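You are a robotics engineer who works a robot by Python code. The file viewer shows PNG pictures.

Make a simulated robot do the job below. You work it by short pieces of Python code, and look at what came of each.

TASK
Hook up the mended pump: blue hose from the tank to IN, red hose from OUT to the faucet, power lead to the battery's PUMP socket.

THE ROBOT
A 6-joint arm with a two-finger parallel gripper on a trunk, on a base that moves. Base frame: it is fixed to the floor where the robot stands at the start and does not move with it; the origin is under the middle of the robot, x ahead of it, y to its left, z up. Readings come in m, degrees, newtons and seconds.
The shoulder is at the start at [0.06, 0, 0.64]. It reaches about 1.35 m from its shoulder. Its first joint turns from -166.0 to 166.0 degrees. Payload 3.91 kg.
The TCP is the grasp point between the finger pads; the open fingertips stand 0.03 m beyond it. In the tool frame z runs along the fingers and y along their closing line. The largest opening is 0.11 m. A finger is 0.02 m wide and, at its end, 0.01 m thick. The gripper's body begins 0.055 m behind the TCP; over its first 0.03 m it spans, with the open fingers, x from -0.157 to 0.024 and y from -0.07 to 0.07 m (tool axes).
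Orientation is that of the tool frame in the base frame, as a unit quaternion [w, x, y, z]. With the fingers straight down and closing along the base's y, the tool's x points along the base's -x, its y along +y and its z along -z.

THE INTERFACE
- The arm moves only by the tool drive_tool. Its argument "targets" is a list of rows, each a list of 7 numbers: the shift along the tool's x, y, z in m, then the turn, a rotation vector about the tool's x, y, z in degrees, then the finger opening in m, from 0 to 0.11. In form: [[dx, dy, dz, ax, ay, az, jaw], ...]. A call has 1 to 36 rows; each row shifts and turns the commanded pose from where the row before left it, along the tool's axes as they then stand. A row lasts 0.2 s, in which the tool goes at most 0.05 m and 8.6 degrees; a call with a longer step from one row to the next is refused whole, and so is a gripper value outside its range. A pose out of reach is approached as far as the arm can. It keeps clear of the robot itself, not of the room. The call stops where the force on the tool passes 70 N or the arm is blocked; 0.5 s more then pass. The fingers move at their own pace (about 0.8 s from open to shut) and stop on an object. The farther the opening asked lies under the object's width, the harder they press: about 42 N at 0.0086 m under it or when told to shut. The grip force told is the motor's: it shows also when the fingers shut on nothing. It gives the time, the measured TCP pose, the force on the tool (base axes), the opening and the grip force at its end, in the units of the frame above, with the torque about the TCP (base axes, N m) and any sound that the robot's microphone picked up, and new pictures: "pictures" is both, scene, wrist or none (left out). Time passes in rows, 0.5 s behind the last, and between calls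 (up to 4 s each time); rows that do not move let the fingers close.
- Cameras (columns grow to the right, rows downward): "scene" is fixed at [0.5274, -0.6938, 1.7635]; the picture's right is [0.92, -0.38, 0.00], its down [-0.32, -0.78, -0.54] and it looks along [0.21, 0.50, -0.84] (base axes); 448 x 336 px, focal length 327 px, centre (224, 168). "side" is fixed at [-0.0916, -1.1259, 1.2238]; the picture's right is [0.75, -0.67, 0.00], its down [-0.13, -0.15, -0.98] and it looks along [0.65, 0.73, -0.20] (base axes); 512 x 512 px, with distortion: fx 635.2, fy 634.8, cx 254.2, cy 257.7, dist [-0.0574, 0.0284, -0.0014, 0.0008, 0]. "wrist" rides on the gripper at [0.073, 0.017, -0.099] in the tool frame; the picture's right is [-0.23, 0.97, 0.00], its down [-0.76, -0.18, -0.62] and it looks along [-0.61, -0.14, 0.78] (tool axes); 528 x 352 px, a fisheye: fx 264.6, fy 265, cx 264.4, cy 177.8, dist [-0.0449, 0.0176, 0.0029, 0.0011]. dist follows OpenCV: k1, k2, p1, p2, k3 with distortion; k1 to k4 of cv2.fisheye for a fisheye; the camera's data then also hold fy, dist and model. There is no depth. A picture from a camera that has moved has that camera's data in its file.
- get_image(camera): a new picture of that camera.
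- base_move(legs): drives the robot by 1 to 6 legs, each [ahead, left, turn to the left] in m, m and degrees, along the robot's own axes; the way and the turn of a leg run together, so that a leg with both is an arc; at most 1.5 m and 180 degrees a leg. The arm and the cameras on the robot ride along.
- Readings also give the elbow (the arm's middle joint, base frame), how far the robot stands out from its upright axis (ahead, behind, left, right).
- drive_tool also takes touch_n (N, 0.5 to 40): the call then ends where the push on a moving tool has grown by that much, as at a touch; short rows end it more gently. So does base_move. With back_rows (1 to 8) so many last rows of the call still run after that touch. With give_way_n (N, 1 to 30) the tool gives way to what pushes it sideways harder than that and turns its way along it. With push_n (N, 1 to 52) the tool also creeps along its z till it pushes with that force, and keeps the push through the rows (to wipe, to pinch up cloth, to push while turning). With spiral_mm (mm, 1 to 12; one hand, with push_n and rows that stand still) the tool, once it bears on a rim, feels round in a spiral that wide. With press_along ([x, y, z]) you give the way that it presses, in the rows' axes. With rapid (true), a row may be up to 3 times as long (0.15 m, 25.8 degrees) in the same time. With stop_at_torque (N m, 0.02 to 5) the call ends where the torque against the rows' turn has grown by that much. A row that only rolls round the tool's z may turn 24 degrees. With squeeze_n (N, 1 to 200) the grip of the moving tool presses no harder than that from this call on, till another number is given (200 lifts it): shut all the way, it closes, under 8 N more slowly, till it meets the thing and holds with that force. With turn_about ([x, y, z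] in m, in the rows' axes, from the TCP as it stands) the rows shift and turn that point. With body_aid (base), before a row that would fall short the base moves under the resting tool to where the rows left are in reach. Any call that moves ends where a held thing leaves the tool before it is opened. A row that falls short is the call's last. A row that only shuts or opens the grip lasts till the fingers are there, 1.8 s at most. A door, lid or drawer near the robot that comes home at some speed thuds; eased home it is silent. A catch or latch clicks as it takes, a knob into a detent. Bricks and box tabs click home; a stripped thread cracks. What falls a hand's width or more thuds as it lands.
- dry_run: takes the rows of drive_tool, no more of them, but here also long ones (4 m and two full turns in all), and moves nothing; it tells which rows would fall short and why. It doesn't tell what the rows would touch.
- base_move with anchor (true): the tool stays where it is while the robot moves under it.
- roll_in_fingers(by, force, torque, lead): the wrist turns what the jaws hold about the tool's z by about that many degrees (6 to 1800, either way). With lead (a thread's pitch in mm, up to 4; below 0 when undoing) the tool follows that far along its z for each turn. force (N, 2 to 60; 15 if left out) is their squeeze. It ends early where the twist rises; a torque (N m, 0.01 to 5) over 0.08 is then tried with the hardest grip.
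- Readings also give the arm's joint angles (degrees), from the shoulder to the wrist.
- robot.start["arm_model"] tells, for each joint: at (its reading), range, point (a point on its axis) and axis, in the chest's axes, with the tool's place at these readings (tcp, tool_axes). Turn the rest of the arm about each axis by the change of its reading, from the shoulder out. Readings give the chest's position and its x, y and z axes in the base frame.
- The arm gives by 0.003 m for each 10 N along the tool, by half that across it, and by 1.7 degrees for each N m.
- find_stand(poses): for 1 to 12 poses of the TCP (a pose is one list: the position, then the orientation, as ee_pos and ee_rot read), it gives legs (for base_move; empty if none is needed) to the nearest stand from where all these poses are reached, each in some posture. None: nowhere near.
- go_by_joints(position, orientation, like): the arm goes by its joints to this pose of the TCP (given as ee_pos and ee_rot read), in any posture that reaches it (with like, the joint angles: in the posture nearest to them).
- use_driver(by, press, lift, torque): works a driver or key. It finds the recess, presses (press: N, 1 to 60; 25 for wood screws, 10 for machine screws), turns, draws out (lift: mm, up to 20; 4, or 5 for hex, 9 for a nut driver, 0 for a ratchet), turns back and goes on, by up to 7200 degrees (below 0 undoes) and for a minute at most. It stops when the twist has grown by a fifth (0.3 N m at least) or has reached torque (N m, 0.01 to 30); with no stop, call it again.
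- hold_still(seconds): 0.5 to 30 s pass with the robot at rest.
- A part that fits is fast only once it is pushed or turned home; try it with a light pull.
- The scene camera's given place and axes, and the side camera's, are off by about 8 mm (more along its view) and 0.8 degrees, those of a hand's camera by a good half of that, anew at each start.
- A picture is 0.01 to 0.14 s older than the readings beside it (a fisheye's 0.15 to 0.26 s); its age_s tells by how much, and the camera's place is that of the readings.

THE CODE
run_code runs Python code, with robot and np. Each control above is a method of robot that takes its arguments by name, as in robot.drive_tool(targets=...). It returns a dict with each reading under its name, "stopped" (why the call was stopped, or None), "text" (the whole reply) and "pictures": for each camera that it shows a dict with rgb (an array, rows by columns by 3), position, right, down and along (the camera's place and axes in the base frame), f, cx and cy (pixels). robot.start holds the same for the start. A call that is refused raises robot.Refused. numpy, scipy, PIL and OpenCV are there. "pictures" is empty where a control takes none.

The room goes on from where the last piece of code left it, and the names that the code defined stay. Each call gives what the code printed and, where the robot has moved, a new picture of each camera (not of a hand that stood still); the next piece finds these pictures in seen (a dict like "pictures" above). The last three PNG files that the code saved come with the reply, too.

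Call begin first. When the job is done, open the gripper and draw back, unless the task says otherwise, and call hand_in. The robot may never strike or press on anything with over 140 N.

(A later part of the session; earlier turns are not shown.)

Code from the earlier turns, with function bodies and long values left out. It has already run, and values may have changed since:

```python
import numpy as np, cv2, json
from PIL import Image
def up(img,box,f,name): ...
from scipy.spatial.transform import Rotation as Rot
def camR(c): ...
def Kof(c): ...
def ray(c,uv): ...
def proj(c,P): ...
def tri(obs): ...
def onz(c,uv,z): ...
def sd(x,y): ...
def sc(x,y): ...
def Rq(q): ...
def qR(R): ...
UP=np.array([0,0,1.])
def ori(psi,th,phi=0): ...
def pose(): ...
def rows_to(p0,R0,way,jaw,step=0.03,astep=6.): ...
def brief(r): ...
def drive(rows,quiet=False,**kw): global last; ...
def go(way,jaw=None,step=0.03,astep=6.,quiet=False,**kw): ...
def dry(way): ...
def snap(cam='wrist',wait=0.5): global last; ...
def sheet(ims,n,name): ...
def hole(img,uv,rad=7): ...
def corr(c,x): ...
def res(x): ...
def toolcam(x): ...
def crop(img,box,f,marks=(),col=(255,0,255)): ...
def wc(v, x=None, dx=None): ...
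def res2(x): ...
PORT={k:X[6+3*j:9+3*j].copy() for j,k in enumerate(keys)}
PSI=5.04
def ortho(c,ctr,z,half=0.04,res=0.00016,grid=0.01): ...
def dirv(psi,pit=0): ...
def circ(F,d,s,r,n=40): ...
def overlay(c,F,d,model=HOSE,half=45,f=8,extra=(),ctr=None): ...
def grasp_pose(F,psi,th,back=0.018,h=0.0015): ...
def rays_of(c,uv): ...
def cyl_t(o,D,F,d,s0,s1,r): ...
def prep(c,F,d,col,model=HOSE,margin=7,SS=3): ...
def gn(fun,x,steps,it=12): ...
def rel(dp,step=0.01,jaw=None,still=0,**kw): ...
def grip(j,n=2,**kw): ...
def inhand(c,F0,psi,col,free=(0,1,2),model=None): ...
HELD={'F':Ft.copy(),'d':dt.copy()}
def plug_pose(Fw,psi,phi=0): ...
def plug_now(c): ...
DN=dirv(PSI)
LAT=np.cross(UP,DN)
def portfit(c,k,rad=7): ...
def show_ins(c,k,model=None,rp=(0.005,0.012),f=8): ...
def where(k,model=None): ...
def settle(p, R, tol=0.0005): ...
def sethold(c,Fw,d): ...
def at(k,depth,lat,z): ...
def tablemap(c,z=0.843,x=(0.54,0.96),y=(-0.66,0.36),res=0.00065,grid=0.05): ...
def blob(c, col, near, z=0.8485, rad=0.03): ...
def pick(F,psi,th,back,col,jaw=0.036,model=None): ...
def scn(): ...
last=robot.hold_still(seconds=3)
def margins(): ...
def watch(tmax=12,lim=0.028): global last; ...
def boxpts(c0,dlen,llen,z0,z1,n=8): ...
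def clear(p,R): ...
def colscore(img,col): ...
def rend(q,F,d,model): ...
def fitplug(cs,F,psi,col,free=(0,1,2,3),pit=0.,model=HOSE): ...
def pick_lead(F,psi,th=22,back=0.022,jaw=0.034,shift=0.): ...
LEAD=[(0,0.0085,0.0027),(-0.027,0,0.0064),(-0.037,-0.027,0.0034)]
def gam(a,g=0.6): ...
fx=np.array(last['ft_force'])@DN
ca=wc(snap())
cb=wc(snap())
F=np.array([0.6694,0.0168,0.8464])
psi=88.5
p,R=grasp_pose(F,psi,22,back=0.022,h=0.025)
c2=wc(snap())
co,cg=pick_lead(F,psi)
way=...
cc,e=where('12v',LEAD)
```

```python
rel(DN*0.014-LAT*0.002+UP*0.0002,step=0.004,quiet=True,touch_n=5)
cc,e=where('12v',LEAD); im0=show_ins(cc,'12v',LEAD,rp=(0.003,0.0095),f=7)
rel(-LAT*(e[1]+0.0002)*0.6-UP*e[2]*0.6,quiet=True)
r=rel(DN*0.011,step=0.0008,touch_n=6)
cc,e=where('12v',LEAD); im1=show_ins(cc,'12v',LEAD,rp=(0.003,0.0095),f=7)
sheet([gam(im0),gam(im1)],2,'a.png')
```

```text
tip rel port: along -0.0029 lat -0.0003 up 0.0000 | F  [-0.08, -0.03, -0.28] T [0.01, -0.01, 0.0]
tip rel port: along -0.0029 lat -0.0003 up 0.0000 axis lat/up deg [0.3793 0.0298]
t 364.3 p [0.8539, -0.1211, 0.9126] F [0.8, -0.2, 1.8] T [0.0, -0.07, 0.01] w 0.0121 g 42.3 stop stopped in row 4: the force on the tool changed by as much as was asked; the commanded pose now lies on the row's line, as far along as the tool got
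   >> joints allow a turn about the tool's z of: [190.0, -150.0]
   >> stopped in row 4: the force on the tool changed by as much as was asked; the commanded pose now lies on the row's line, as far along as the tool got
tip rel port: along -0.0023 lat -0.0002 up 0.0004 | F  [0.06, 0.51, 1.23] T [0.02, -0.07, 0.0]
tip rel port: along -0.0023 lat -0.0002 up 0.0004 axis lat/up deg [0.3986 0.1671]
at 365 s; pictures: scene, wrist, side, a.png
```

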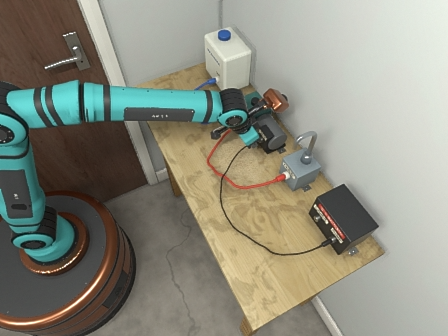

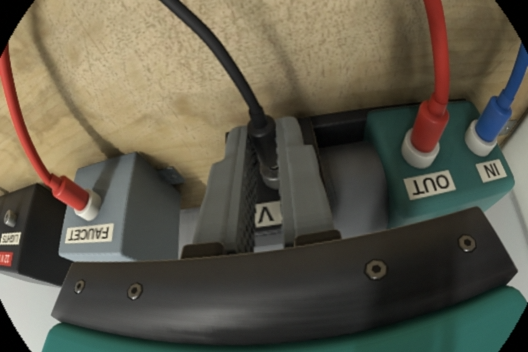

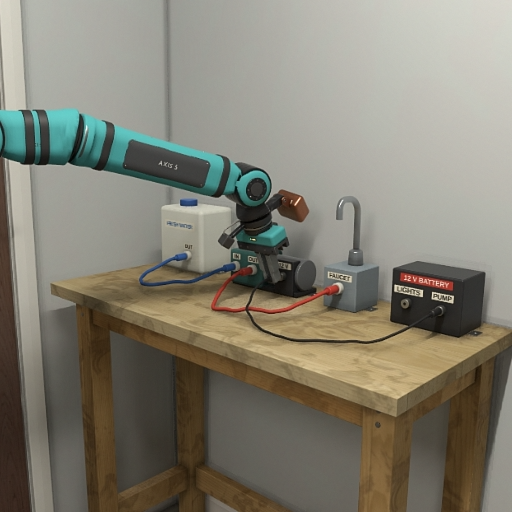

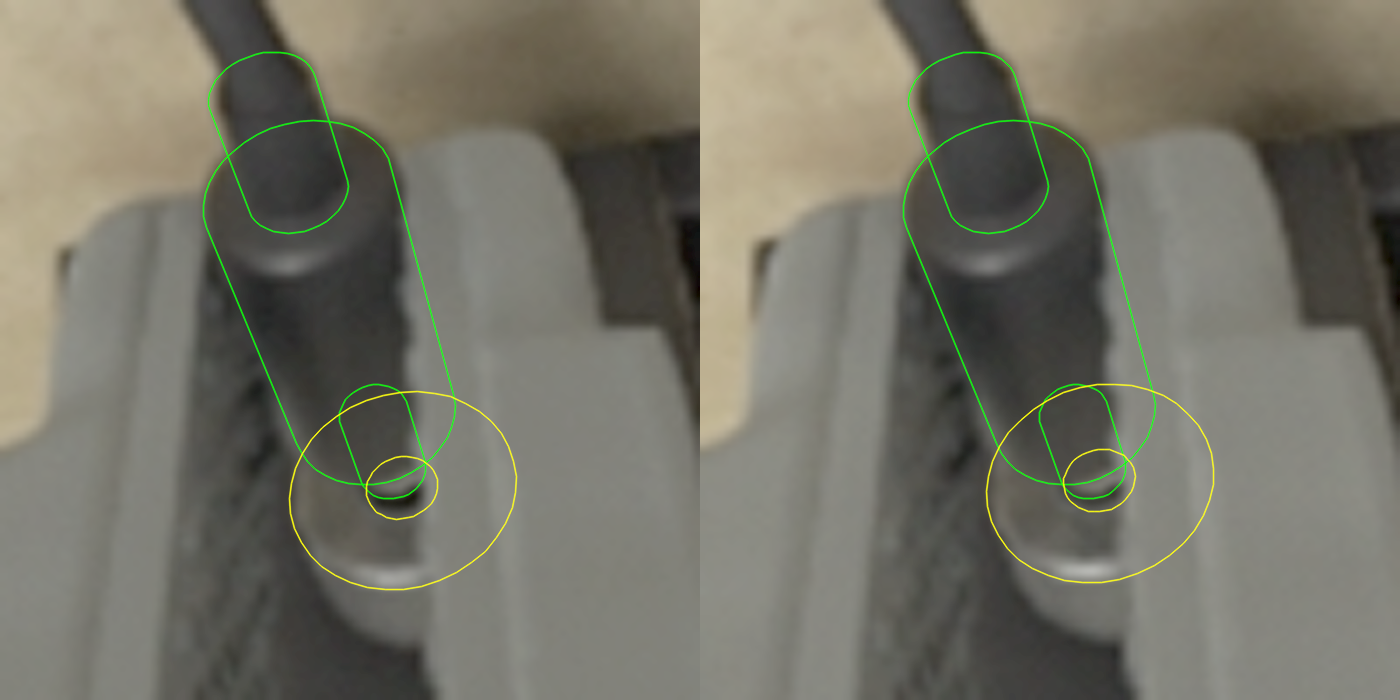

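```python
rel(UP*0.0009+LAT*0.0002,quiet=True)
r=rel(DN*0.008,step=0.0008,touch_n=6)
cc,e=where('12v',LEAD); im1=show_ins(cc,'12v',LEAD,rp=(0.003,0.0095),f=7)
Image.fromarray(gam(im1)).save('a.png')
```

```text
t 367.5 p [0.8597, -0.1197, 0.9139] F [-0.8, 0.0, -1.1] T [0.03, 0.0, 0.04] w 0.0121 g 41.7 stop stopped in row 10: the force on the tool changed by as much as was asked; the commanded pose now lies on the row's line, as far along as the tool got
   >> joints allow a turn about the tool's z of: [190.0, -150.0]
   >> stopped in row 10: the force on the tool changed by as much as was asked; the commanded pose now lies on the row's line, as far along as the tool got
tip rel port: along 0.0028 lat 0.0002 up 0.0016 | F  [-1.26, 0.35, -1.36] T [0.03, 0.08, 0.03]
tip rel port: along 0.0028 lat 0.0002 up 0.0016 axis lat/up deg [ 0.4094 -0.2909]
at 368 s; pictures: scene, wrist, side, a.png
```

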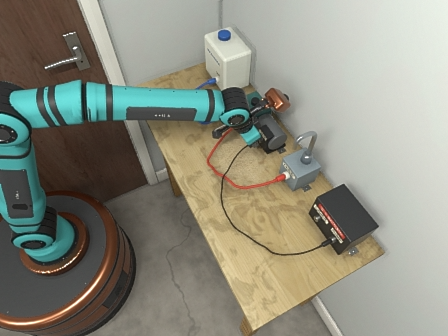

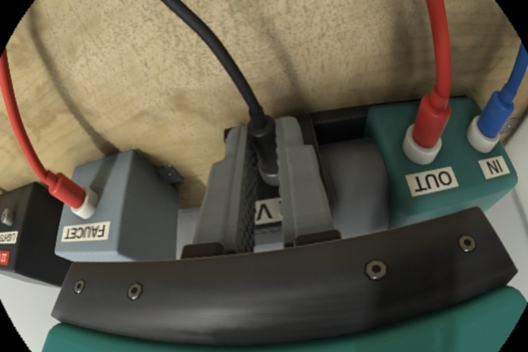

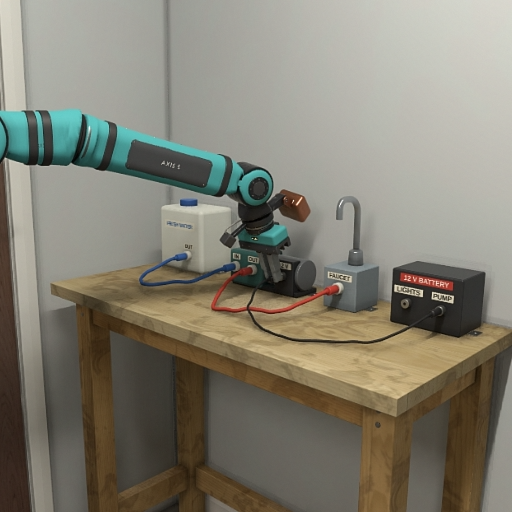

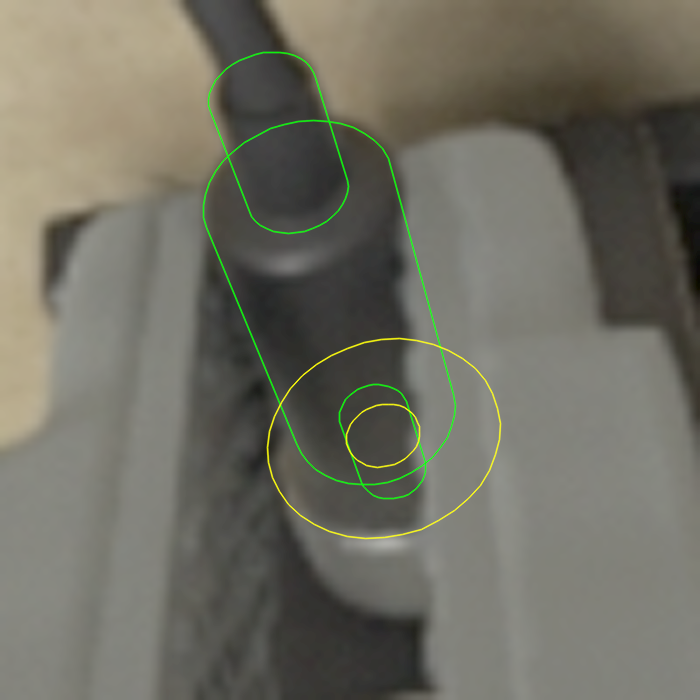

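```python
def meanF():
    return np.array(eval(last['text'].split('mean force:')[-1].split('\n')[0]))
r=rel(DN*0.0095,step=0.0008,touch_n=20)
cc,e=where('12v',LEAD); im0=show_ins(cc,'12v',LEAD,rp=(0.003,0.0095),f=7)
if 'heard' in r['text']:
    for i in range(6):
        fx=meanF()@DN
        if fx>2.5: break
        rr=rel(-DN*min(0.004,max(0.0006,(2.5-fx)*0.00022)),step=0.002,still=2,quiet=True)
        if 'heard' in rr['text']: print(rr['text'])
        cc,e=where('12v',LEAD)
sheet([gam(im0),gam(show_ins(cc,'12v',LEAD,rp=(0.003,0.0095),f=7))],2,'a.png')
```

```text
t 370.6 p [0.8645, -0.1201, 0.9125] F [-11.3, -0.8, -0.9] T [0.02, 0.32, 0.0] w 0.0121 g 42.7 stop None
   >> joints allow a turn about the tool's z of: [190.0, -150.0]
   >> heard: snap
tip rel port: along 0.0078 lat -0.0002 up -0.0001 | F  [-13.23, -0.95, -0.93] T [-0.03, 0.33, -0.07]
tip rel port: along 0.0078 lat -0.0002 up -0.0001 axis lat/up deg [ 0.2652 -0.809 ]
tip rel port: along 0.0083 lat -0.0006 up 0.0004 | F  [-1.5, -0.3, 0.28] T [0.0, -0.03, 0.0]
tip rel port: along 0.0083 lat -0.0006 up 0.0004 | F  [-0.24, 0.05, 0.85] T [0.01, -0.05, -0.04]
tip rel port: along 0.0072 lat -0.0001 up -0.0003 | F  [3.29, -1.09, 1.36] T [0.02, -0.12, -0.01]
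tip rel port: along 0.0072 lat -0.0001 up -0.0003 axis lat/up deg [0.2821 0.0008]
at 375 s; pictures: scene, wrist, side, a.png
```

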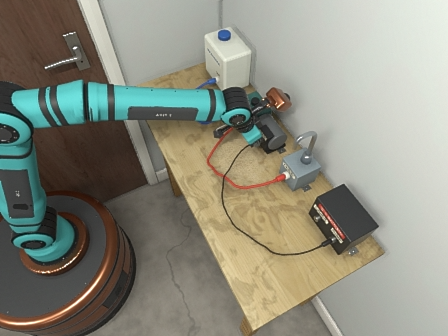

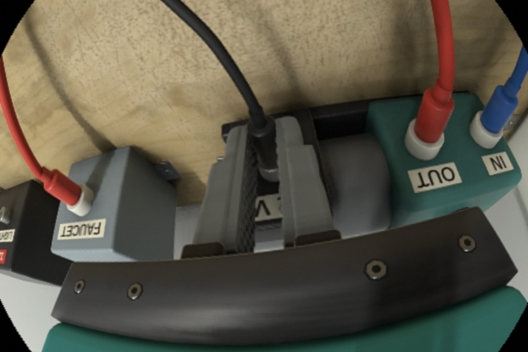

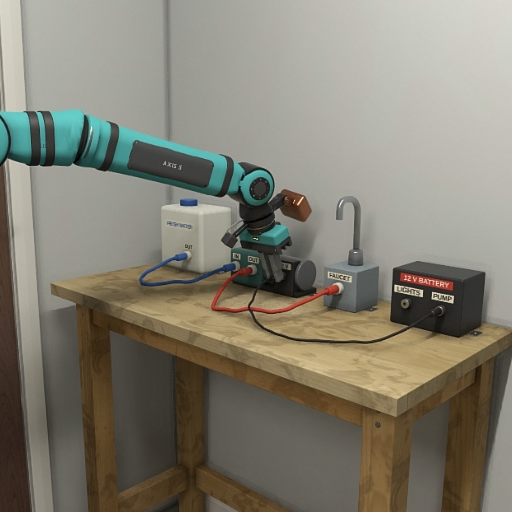

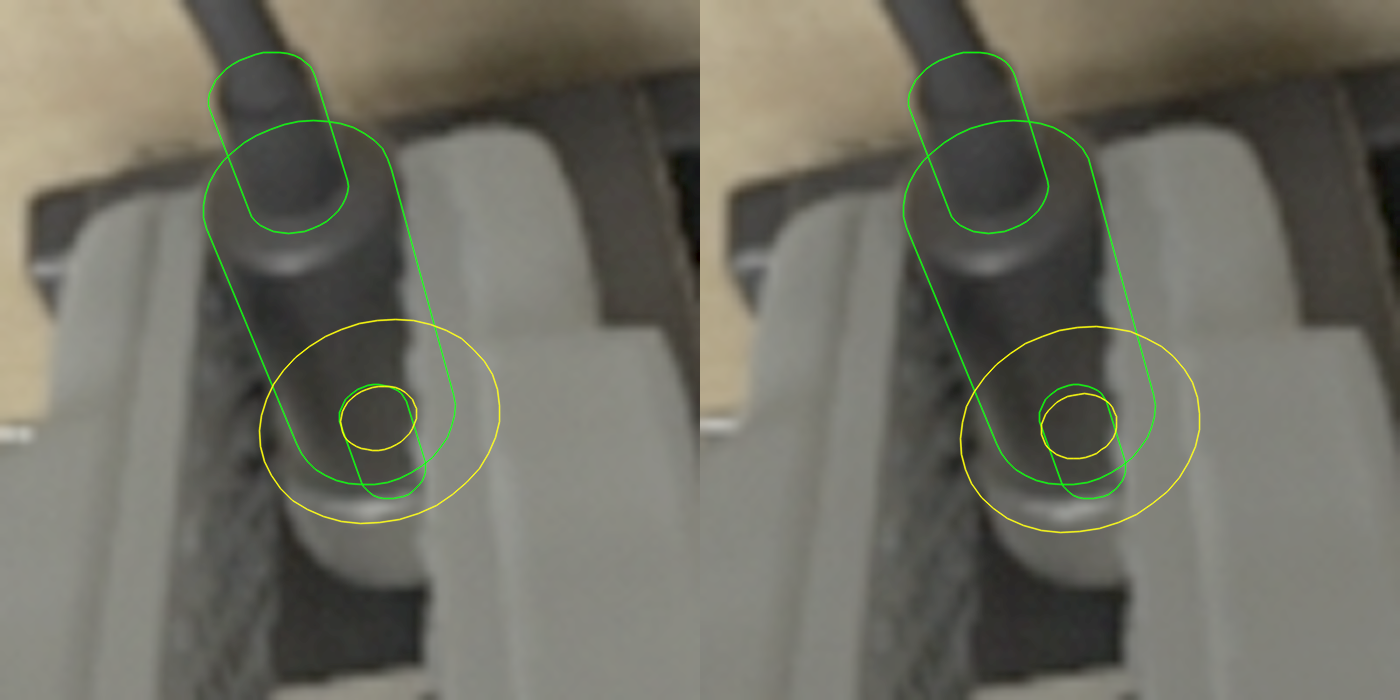

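```python
rel(DN*0.0018,quiet=True)
grip(0.034,2,quiet=True)
p,R=pose()
go([(p-DN*0.008+UP*0.03,R),(p-DN*0.03+UP*0.09,R)],step=0.02,jaw=0.034,quiet=True)
grip(0.11,2,quiet=True)
ims=[];cams={}
for names,w in [(('tank',),((0.785,0.19,0.96),ori(45,25))),(('in','out','12v'),((0.83,-0.04,0.985),ori(PSI,8))),(('fauc',),((0.81,-0.27,0.96),ori(-35,25))),(('pump',),((0.87,-0.5,0.975),ori(-30,12)))]:
    cl=clear(*w); print(cl)
    if any(v[0]<0.015 for v in cl.values()): print('skip'); continue
    p,R=pose(); mid=((p+np.array(w[0]))/2-DN*0.06+UP*0.02,ori(PSI,20))
    r=go([mid,w],step=0.03,astep=7,quiet=True)
    if r['stopped']: break
    c=wc(snap())
    for k in names:
        cams[k]=c; u=proj(c,PORT[k]-DN*0.008)[0].round().astype(int)
        a=crop(c['rgb'],(u[0]-32,u[1]-32,u[0]+32,u[1]+32),8); a=gam(a,0.7); cv2.putText(a,k,(5,25),0,.9,(0,255,0),2); ims.append(a)
sheet(ims,3,'a.png')
```

```text
{'tank': (0.037, 'copper')}
{'wall': (0.039, 'copper')}
{'spout': (0.001, 'copper')}
skip
{}
at 391 s; pictures: scene, wrist, side, a.png
```

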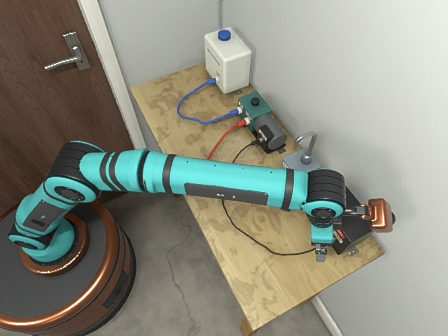

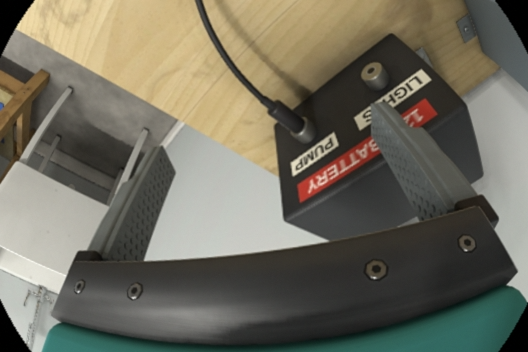

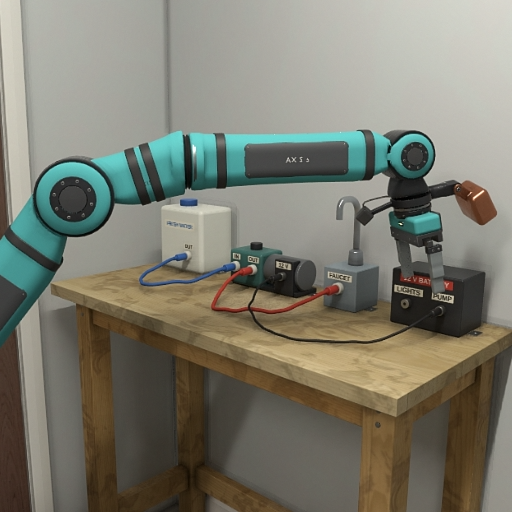

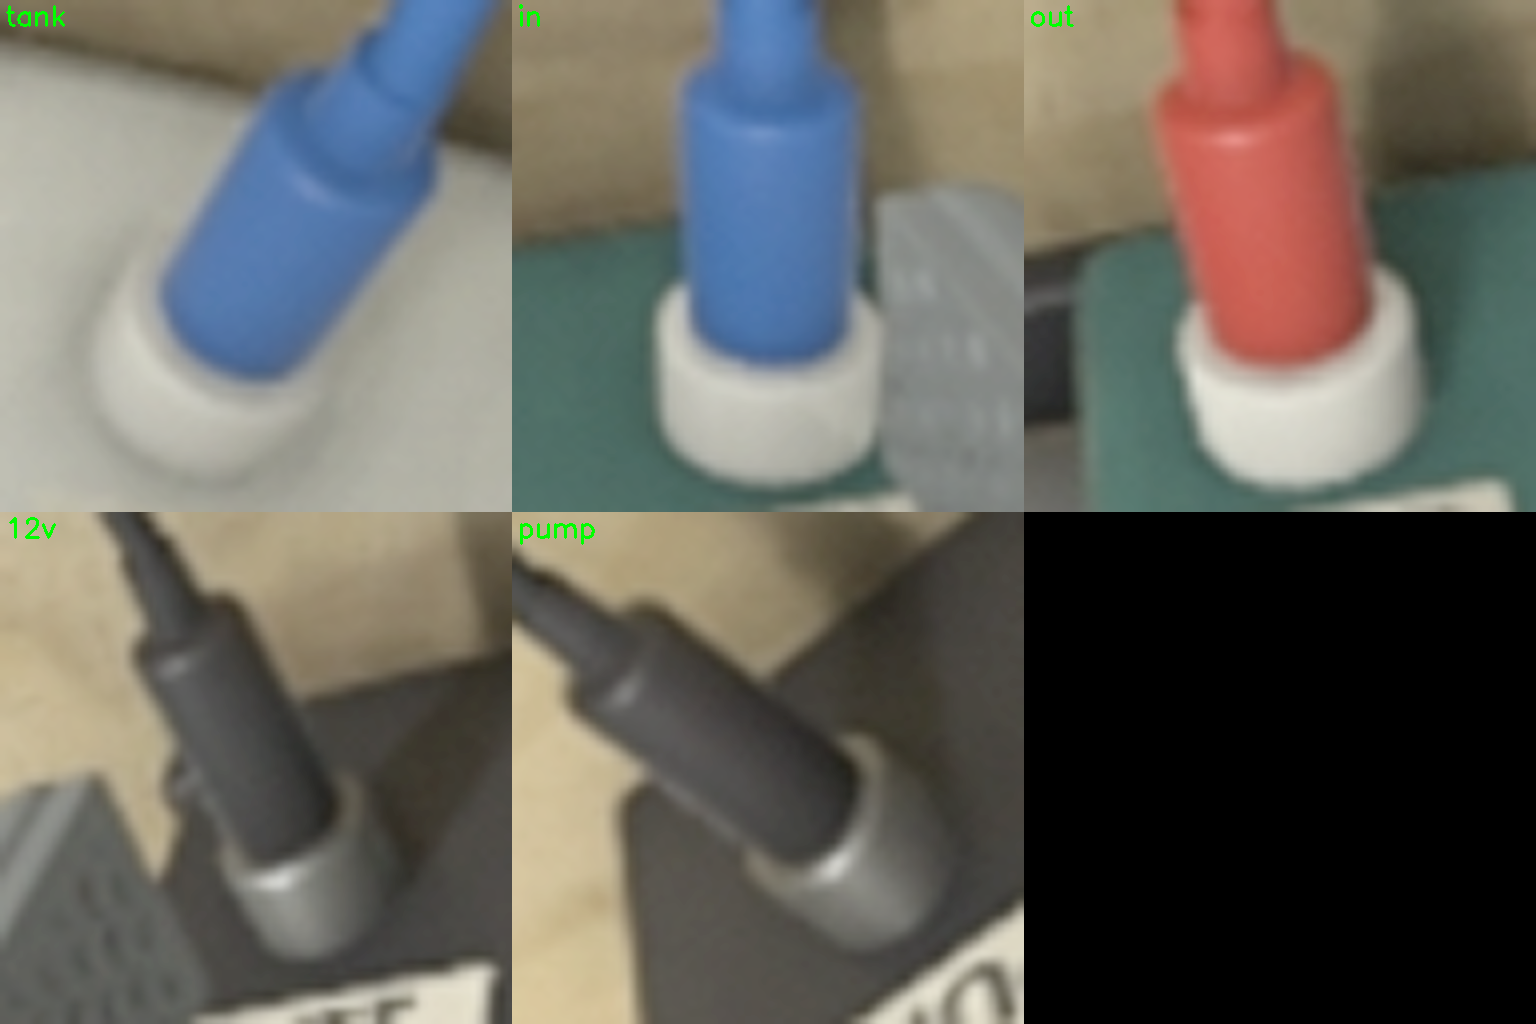

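```python
from scipy.spatial.transform import Slerp
def pathclear(ws,n=15):
    best={}
    for (p0,R0),(p1,R1) in zip(ws[:-1],ws[1:]):
        sl=Slerp([0,1],Rot.from_matrix([R0,R1]))
        for t in np.linspace(0,1,n):
            for k,v in clear(np.array(p0)*(1-t)+np.array(p1)*t,sl(t).as_matrix()).items(): best[k]=min(best.get(k,(9,'')),v)
    return best
a=(np.array((0.83,-0.04,0.985)),ori(PSI,8)); b=(np.array((0.87,-0.5,0.975)),ori(-30,12))
print('path just driven',pathclear([a,((a[0]+b[0])/2-DN*0.06+UP*0.02,ori(PSI,20)),b]))
HELD['F']=np.array([-0.0128,0,0.0332]); HELD['d']=np.array([-0.9271,0,0.3748])
p,R=plug_pose(PORT['pump']-DN*0.001-LAT*0.0005,PSI)
w=[(p+UP*0.05-DN*0.01,R),(p+UP*0.02-DN*0.003,R)]; print(pathclear([pose()]+w+[(p,R)]))
go(w,jaw=0.036,step=0.015,quiet=True)
go([(p,R)],step=0.005,touch_n=4,quiet=True)
c,e=settle(p,R); print(e)
cc,e=where('pump',LEAD)
Image.fromarray(gam(show_ins(cc,'pump',LEAD,rp=(0.003,0.0095),f=7))).save('a.png')
```

```text
path just driven {'wall': (0.039, 'copper'), 'spout': (0.007, 'copper')}
{'wall': (0.034, 'copper'), 'bat': (0.039, 'body')}
[-0.001  -0.0011 -0.0015]
tip rel port: along 0.0071 lat -0.0004 up -0.0007 | F  [0.09, -0.22, 0.06] T [0.0, 0.02, 0.01]
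tip rel port: along 0.0071 lat -0.0004 up -0.0007 axis lat/up deg [-0.0361 -0.2004]
at 396 s; pictures: scene, wrist, side, a.png
```

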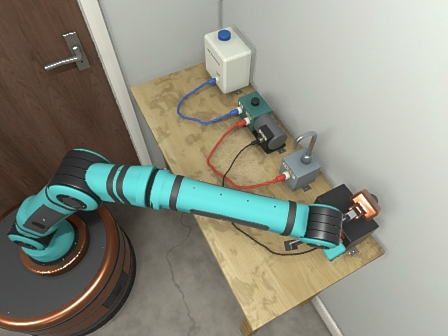

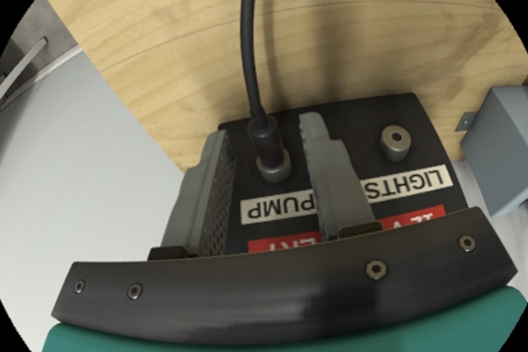

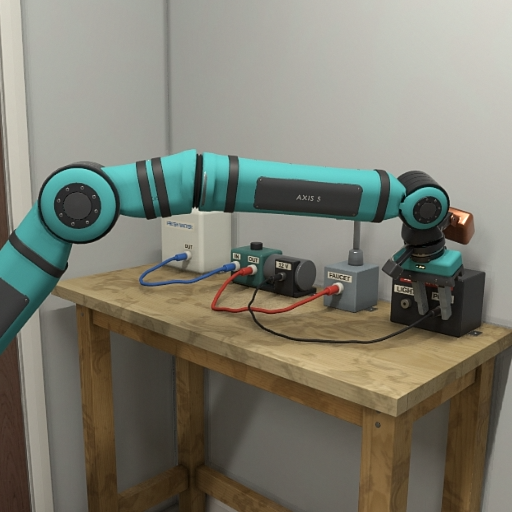

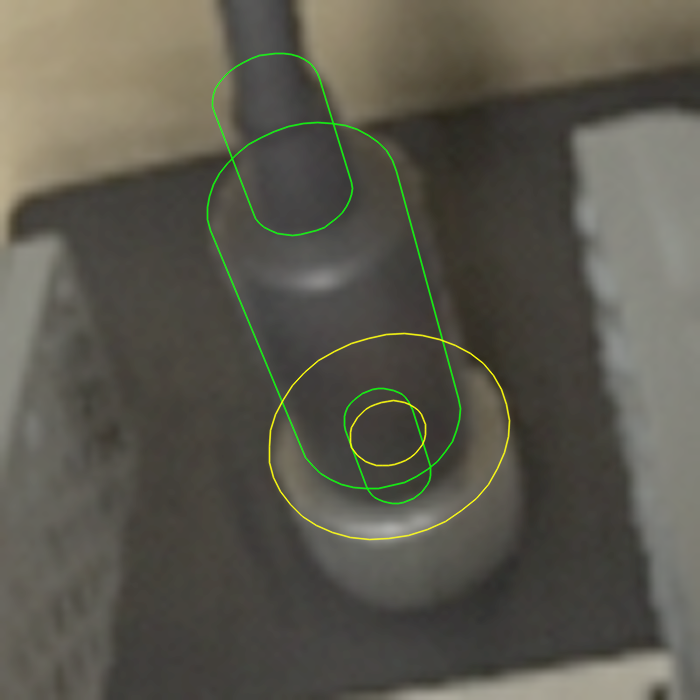

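```python
rel(LAT*0.0007,quiet=True)
grip(0.019,1,quiet=True); grip(0.0,3)
cc,e=where('pump',LEAD); pulled=0
for i in range(6):
    fx=meanF()@DN
    if fx>2.5: break
    d_=min(0.001,max(0.0005,(2.5-fx)*0.00022)); pulled+=d_
    rr=rel(-DN*d_,still=2,quiet=True)
    if 'heard' in rr['text']: print(rr['text'])
    cc,e=where('pump',LEAD)
rel(DN*(pulled+0.001),step=0.001,still=2); cc,e=where('pump',LEAD)
grip(0.036,2,quiet=True)
p,R=pose()
w=[(p-DN*0.008+UP*0.03,R),(p-DN*0.07+UP*0.06,R),((0.76,-0.40,0.97),ori(PSI,25))]
print(pathclear([pose()]+w))
go(w,step=0.02,jaw=0.036,quiet=True)
grip(0.11,2,quiet=True)
c=wc(snap()); ims=[]
for k in ('fauc','pump'):
    u=proj(c,PORT[k]-DN*0.008)[0].round().astype(int)
    a=gam(crop(c['rgb'],(u[0]-28,u[1]-28,u[0]+28,u[1]+28),10),0.7); ims.append(a)
sheet(ims,2,'a.png')
```

```text
t 398.4 p [0.8978, -0.5113, 0.9122] F [-1.1, -0.3, 0.7] T [-0.01, 0.05, -0.02] w 0.0124 g 42.1 stop None
   >> mean force: [-1.1, -0.3, 0.05]
   >> joints allow a turn about the tool's z of: [210.0, -130.0]
tip rel port: along 0.0060 lat -0.0003 up -0.0009 | F  [-1.95, 0.07, 0.17] T [-0.02, 0.03, -0.02]
tip rel port: along 0.0059 lat -0.0004 up -0.0009 | F  [1.57, -2.68, -0.24] T [-0.08, -0.02, -0.07]
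tip rel port: along 0.0060 lat -0.0007 up -0.0003 | F  [2.82, -1.48, 0.17] T [0.02, -0.07, -0.05]
t 402.4 p [0.8979, -0.5113, 0.9123] F [-4.2, -0.5, -0.8] T [0.01, 0.08, 0.02] w 0.0124 g 42.2 stop None
   >> mean force: [-4.12, 0.28, 0.07]
   >> joints allow a turn about the tool's z of: [210.0, -130.0]
tip rel port: along 0.0060 lat -0.0007 up -0.0008 | F  [-4.99, -0.21, -0.08] T [0.04, 0.15, -0.01]
{'bat': (0.039, 'body'), 'wall': (0.034, 'copper')}
at 409 s; pictures: scene, wrist, side, a.png
```

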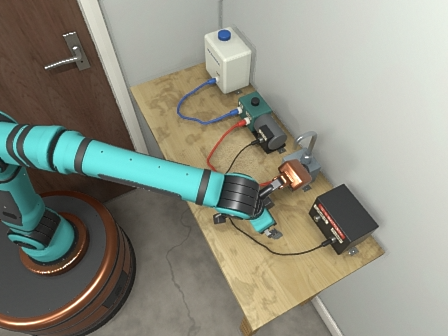

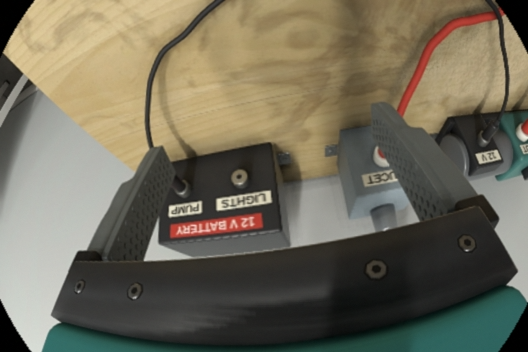

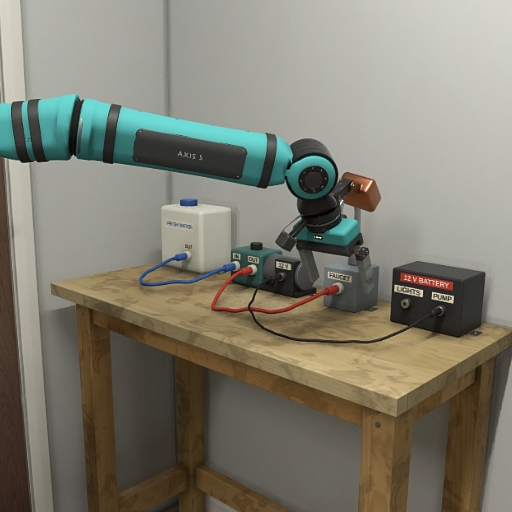

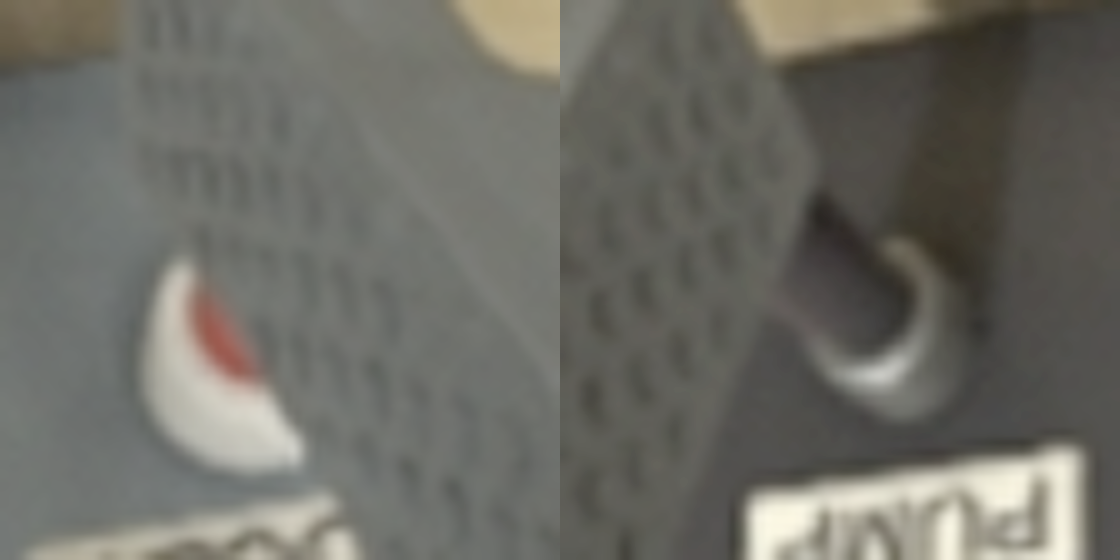

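```python
w=[((0.78,-0.36,0.97),ori(50,20))]
pc=pathclear([pose()]+w); print(pc)
if all(v[0]>0.015 for v in pc.values()):
    go(w,step=0.02,quiet=True)
c=wc(snap()); u=proj(c,PORT['fauc']-DN*0.008)[0].round().astype(int)
Image.fromarray(gam(crop(c['rgb'],(u[0]-32,u[1]-32,u[0]+32,u[1]+32),8),0.7)).save('a.png')
w=[((0.68,-0.36,1.04),ori(25,15)),((0.516,-0.352,1.129),ori(0,0))]
print(pathclear([pose()]+w))
go(w,step=0.03)
last=robot.hold_still(seconds=4); brief(last)
sd_=robot.get_image(camera='side')['pictures']['side']; sc_=scn()
up(sd_['rgb'],(100,180,512,400),3,'b.png'); up(sc_['rgb'],(120,10,400,336),3,'c.png')
```

```text
{'spout': (0.017, 'copper')}
{'spout': (0.015, 'copper')}
t 414.8 p [0.5148, -0.3534, 1.1281] F [0.2, -0.2, 0.3] T [-0.01, 0.01, 0.01] w 0.11 g 0.1 stop None
   >> joints allow a turn about the tool's z of: [210.0, -130.0]
t 418.8 p [0.5146, -0.353, 1.1282] F [0.3, -1.0, 0.4] T [0.0, 0.02, 0.03] w 0.11 g 0.1 stop None
   >> mean force: [0.0, -0.11, 0.08]
at 419 s; pictures: scene, wrist, side, a.png, b.png, c.png
```

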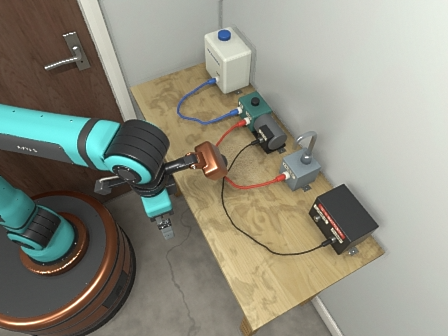

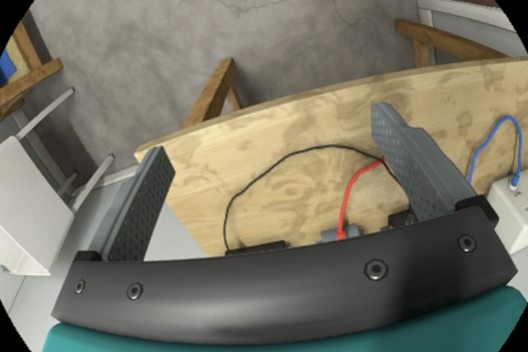

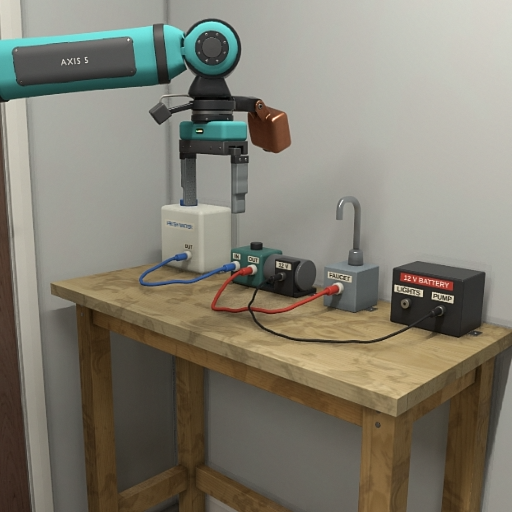

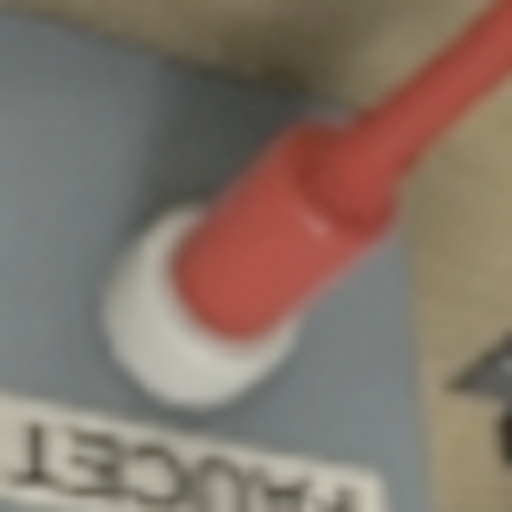

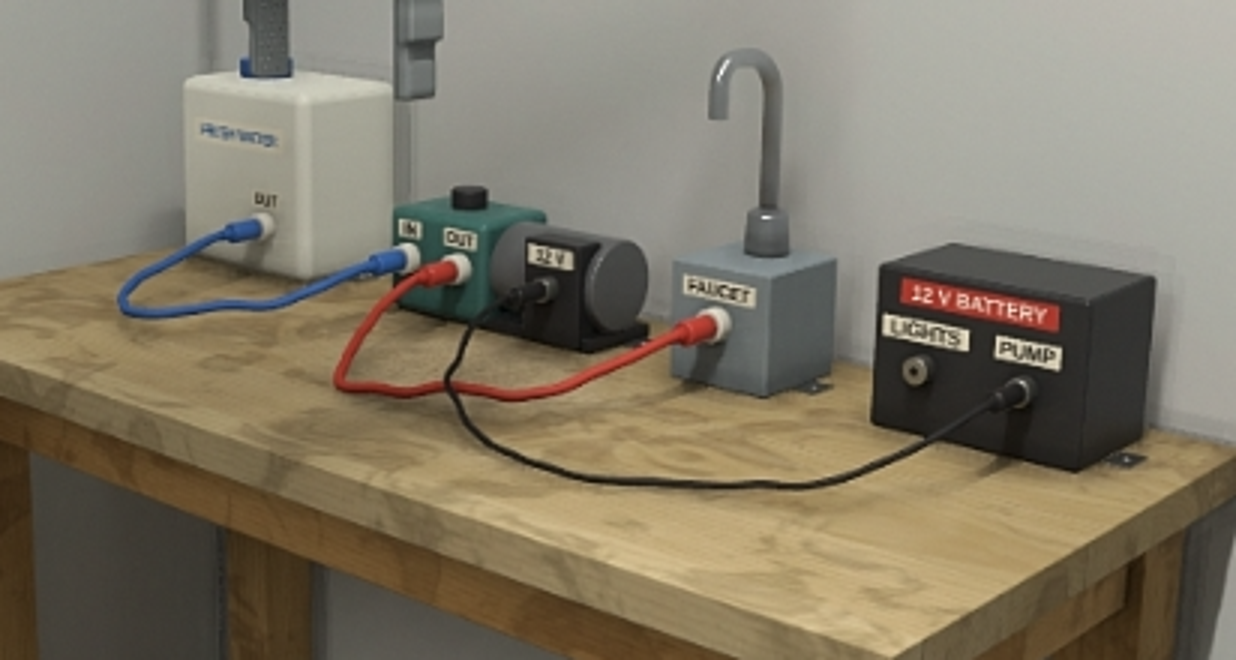

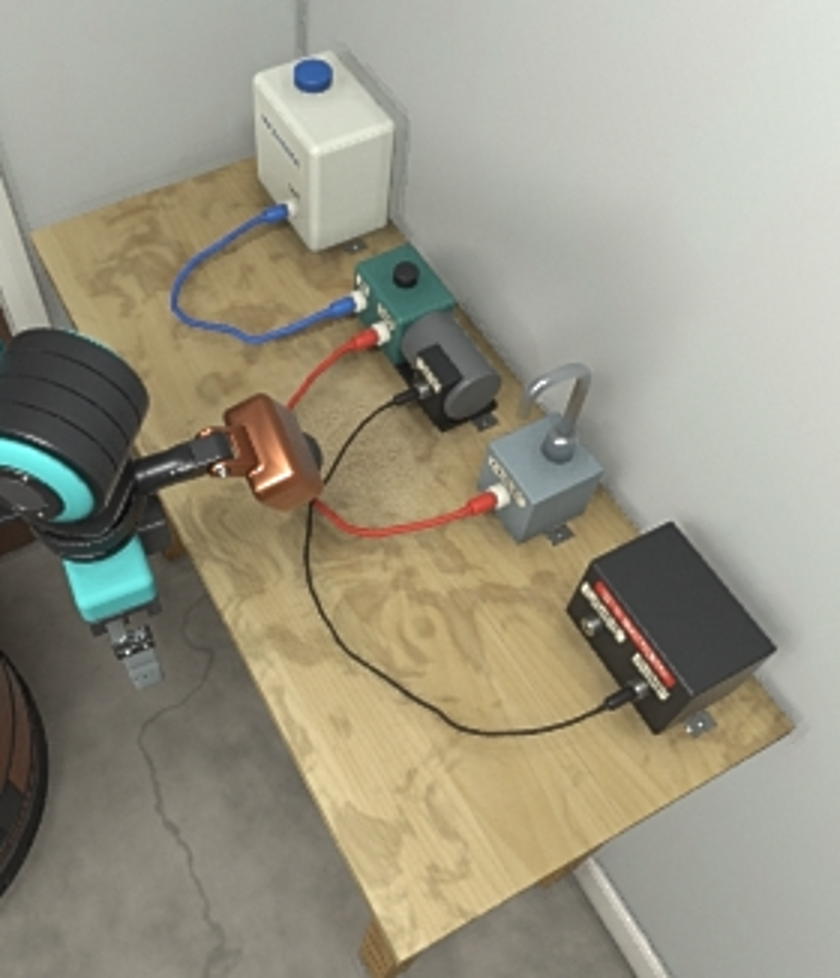

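Request:
hand_in()

```text
Handed in.
```

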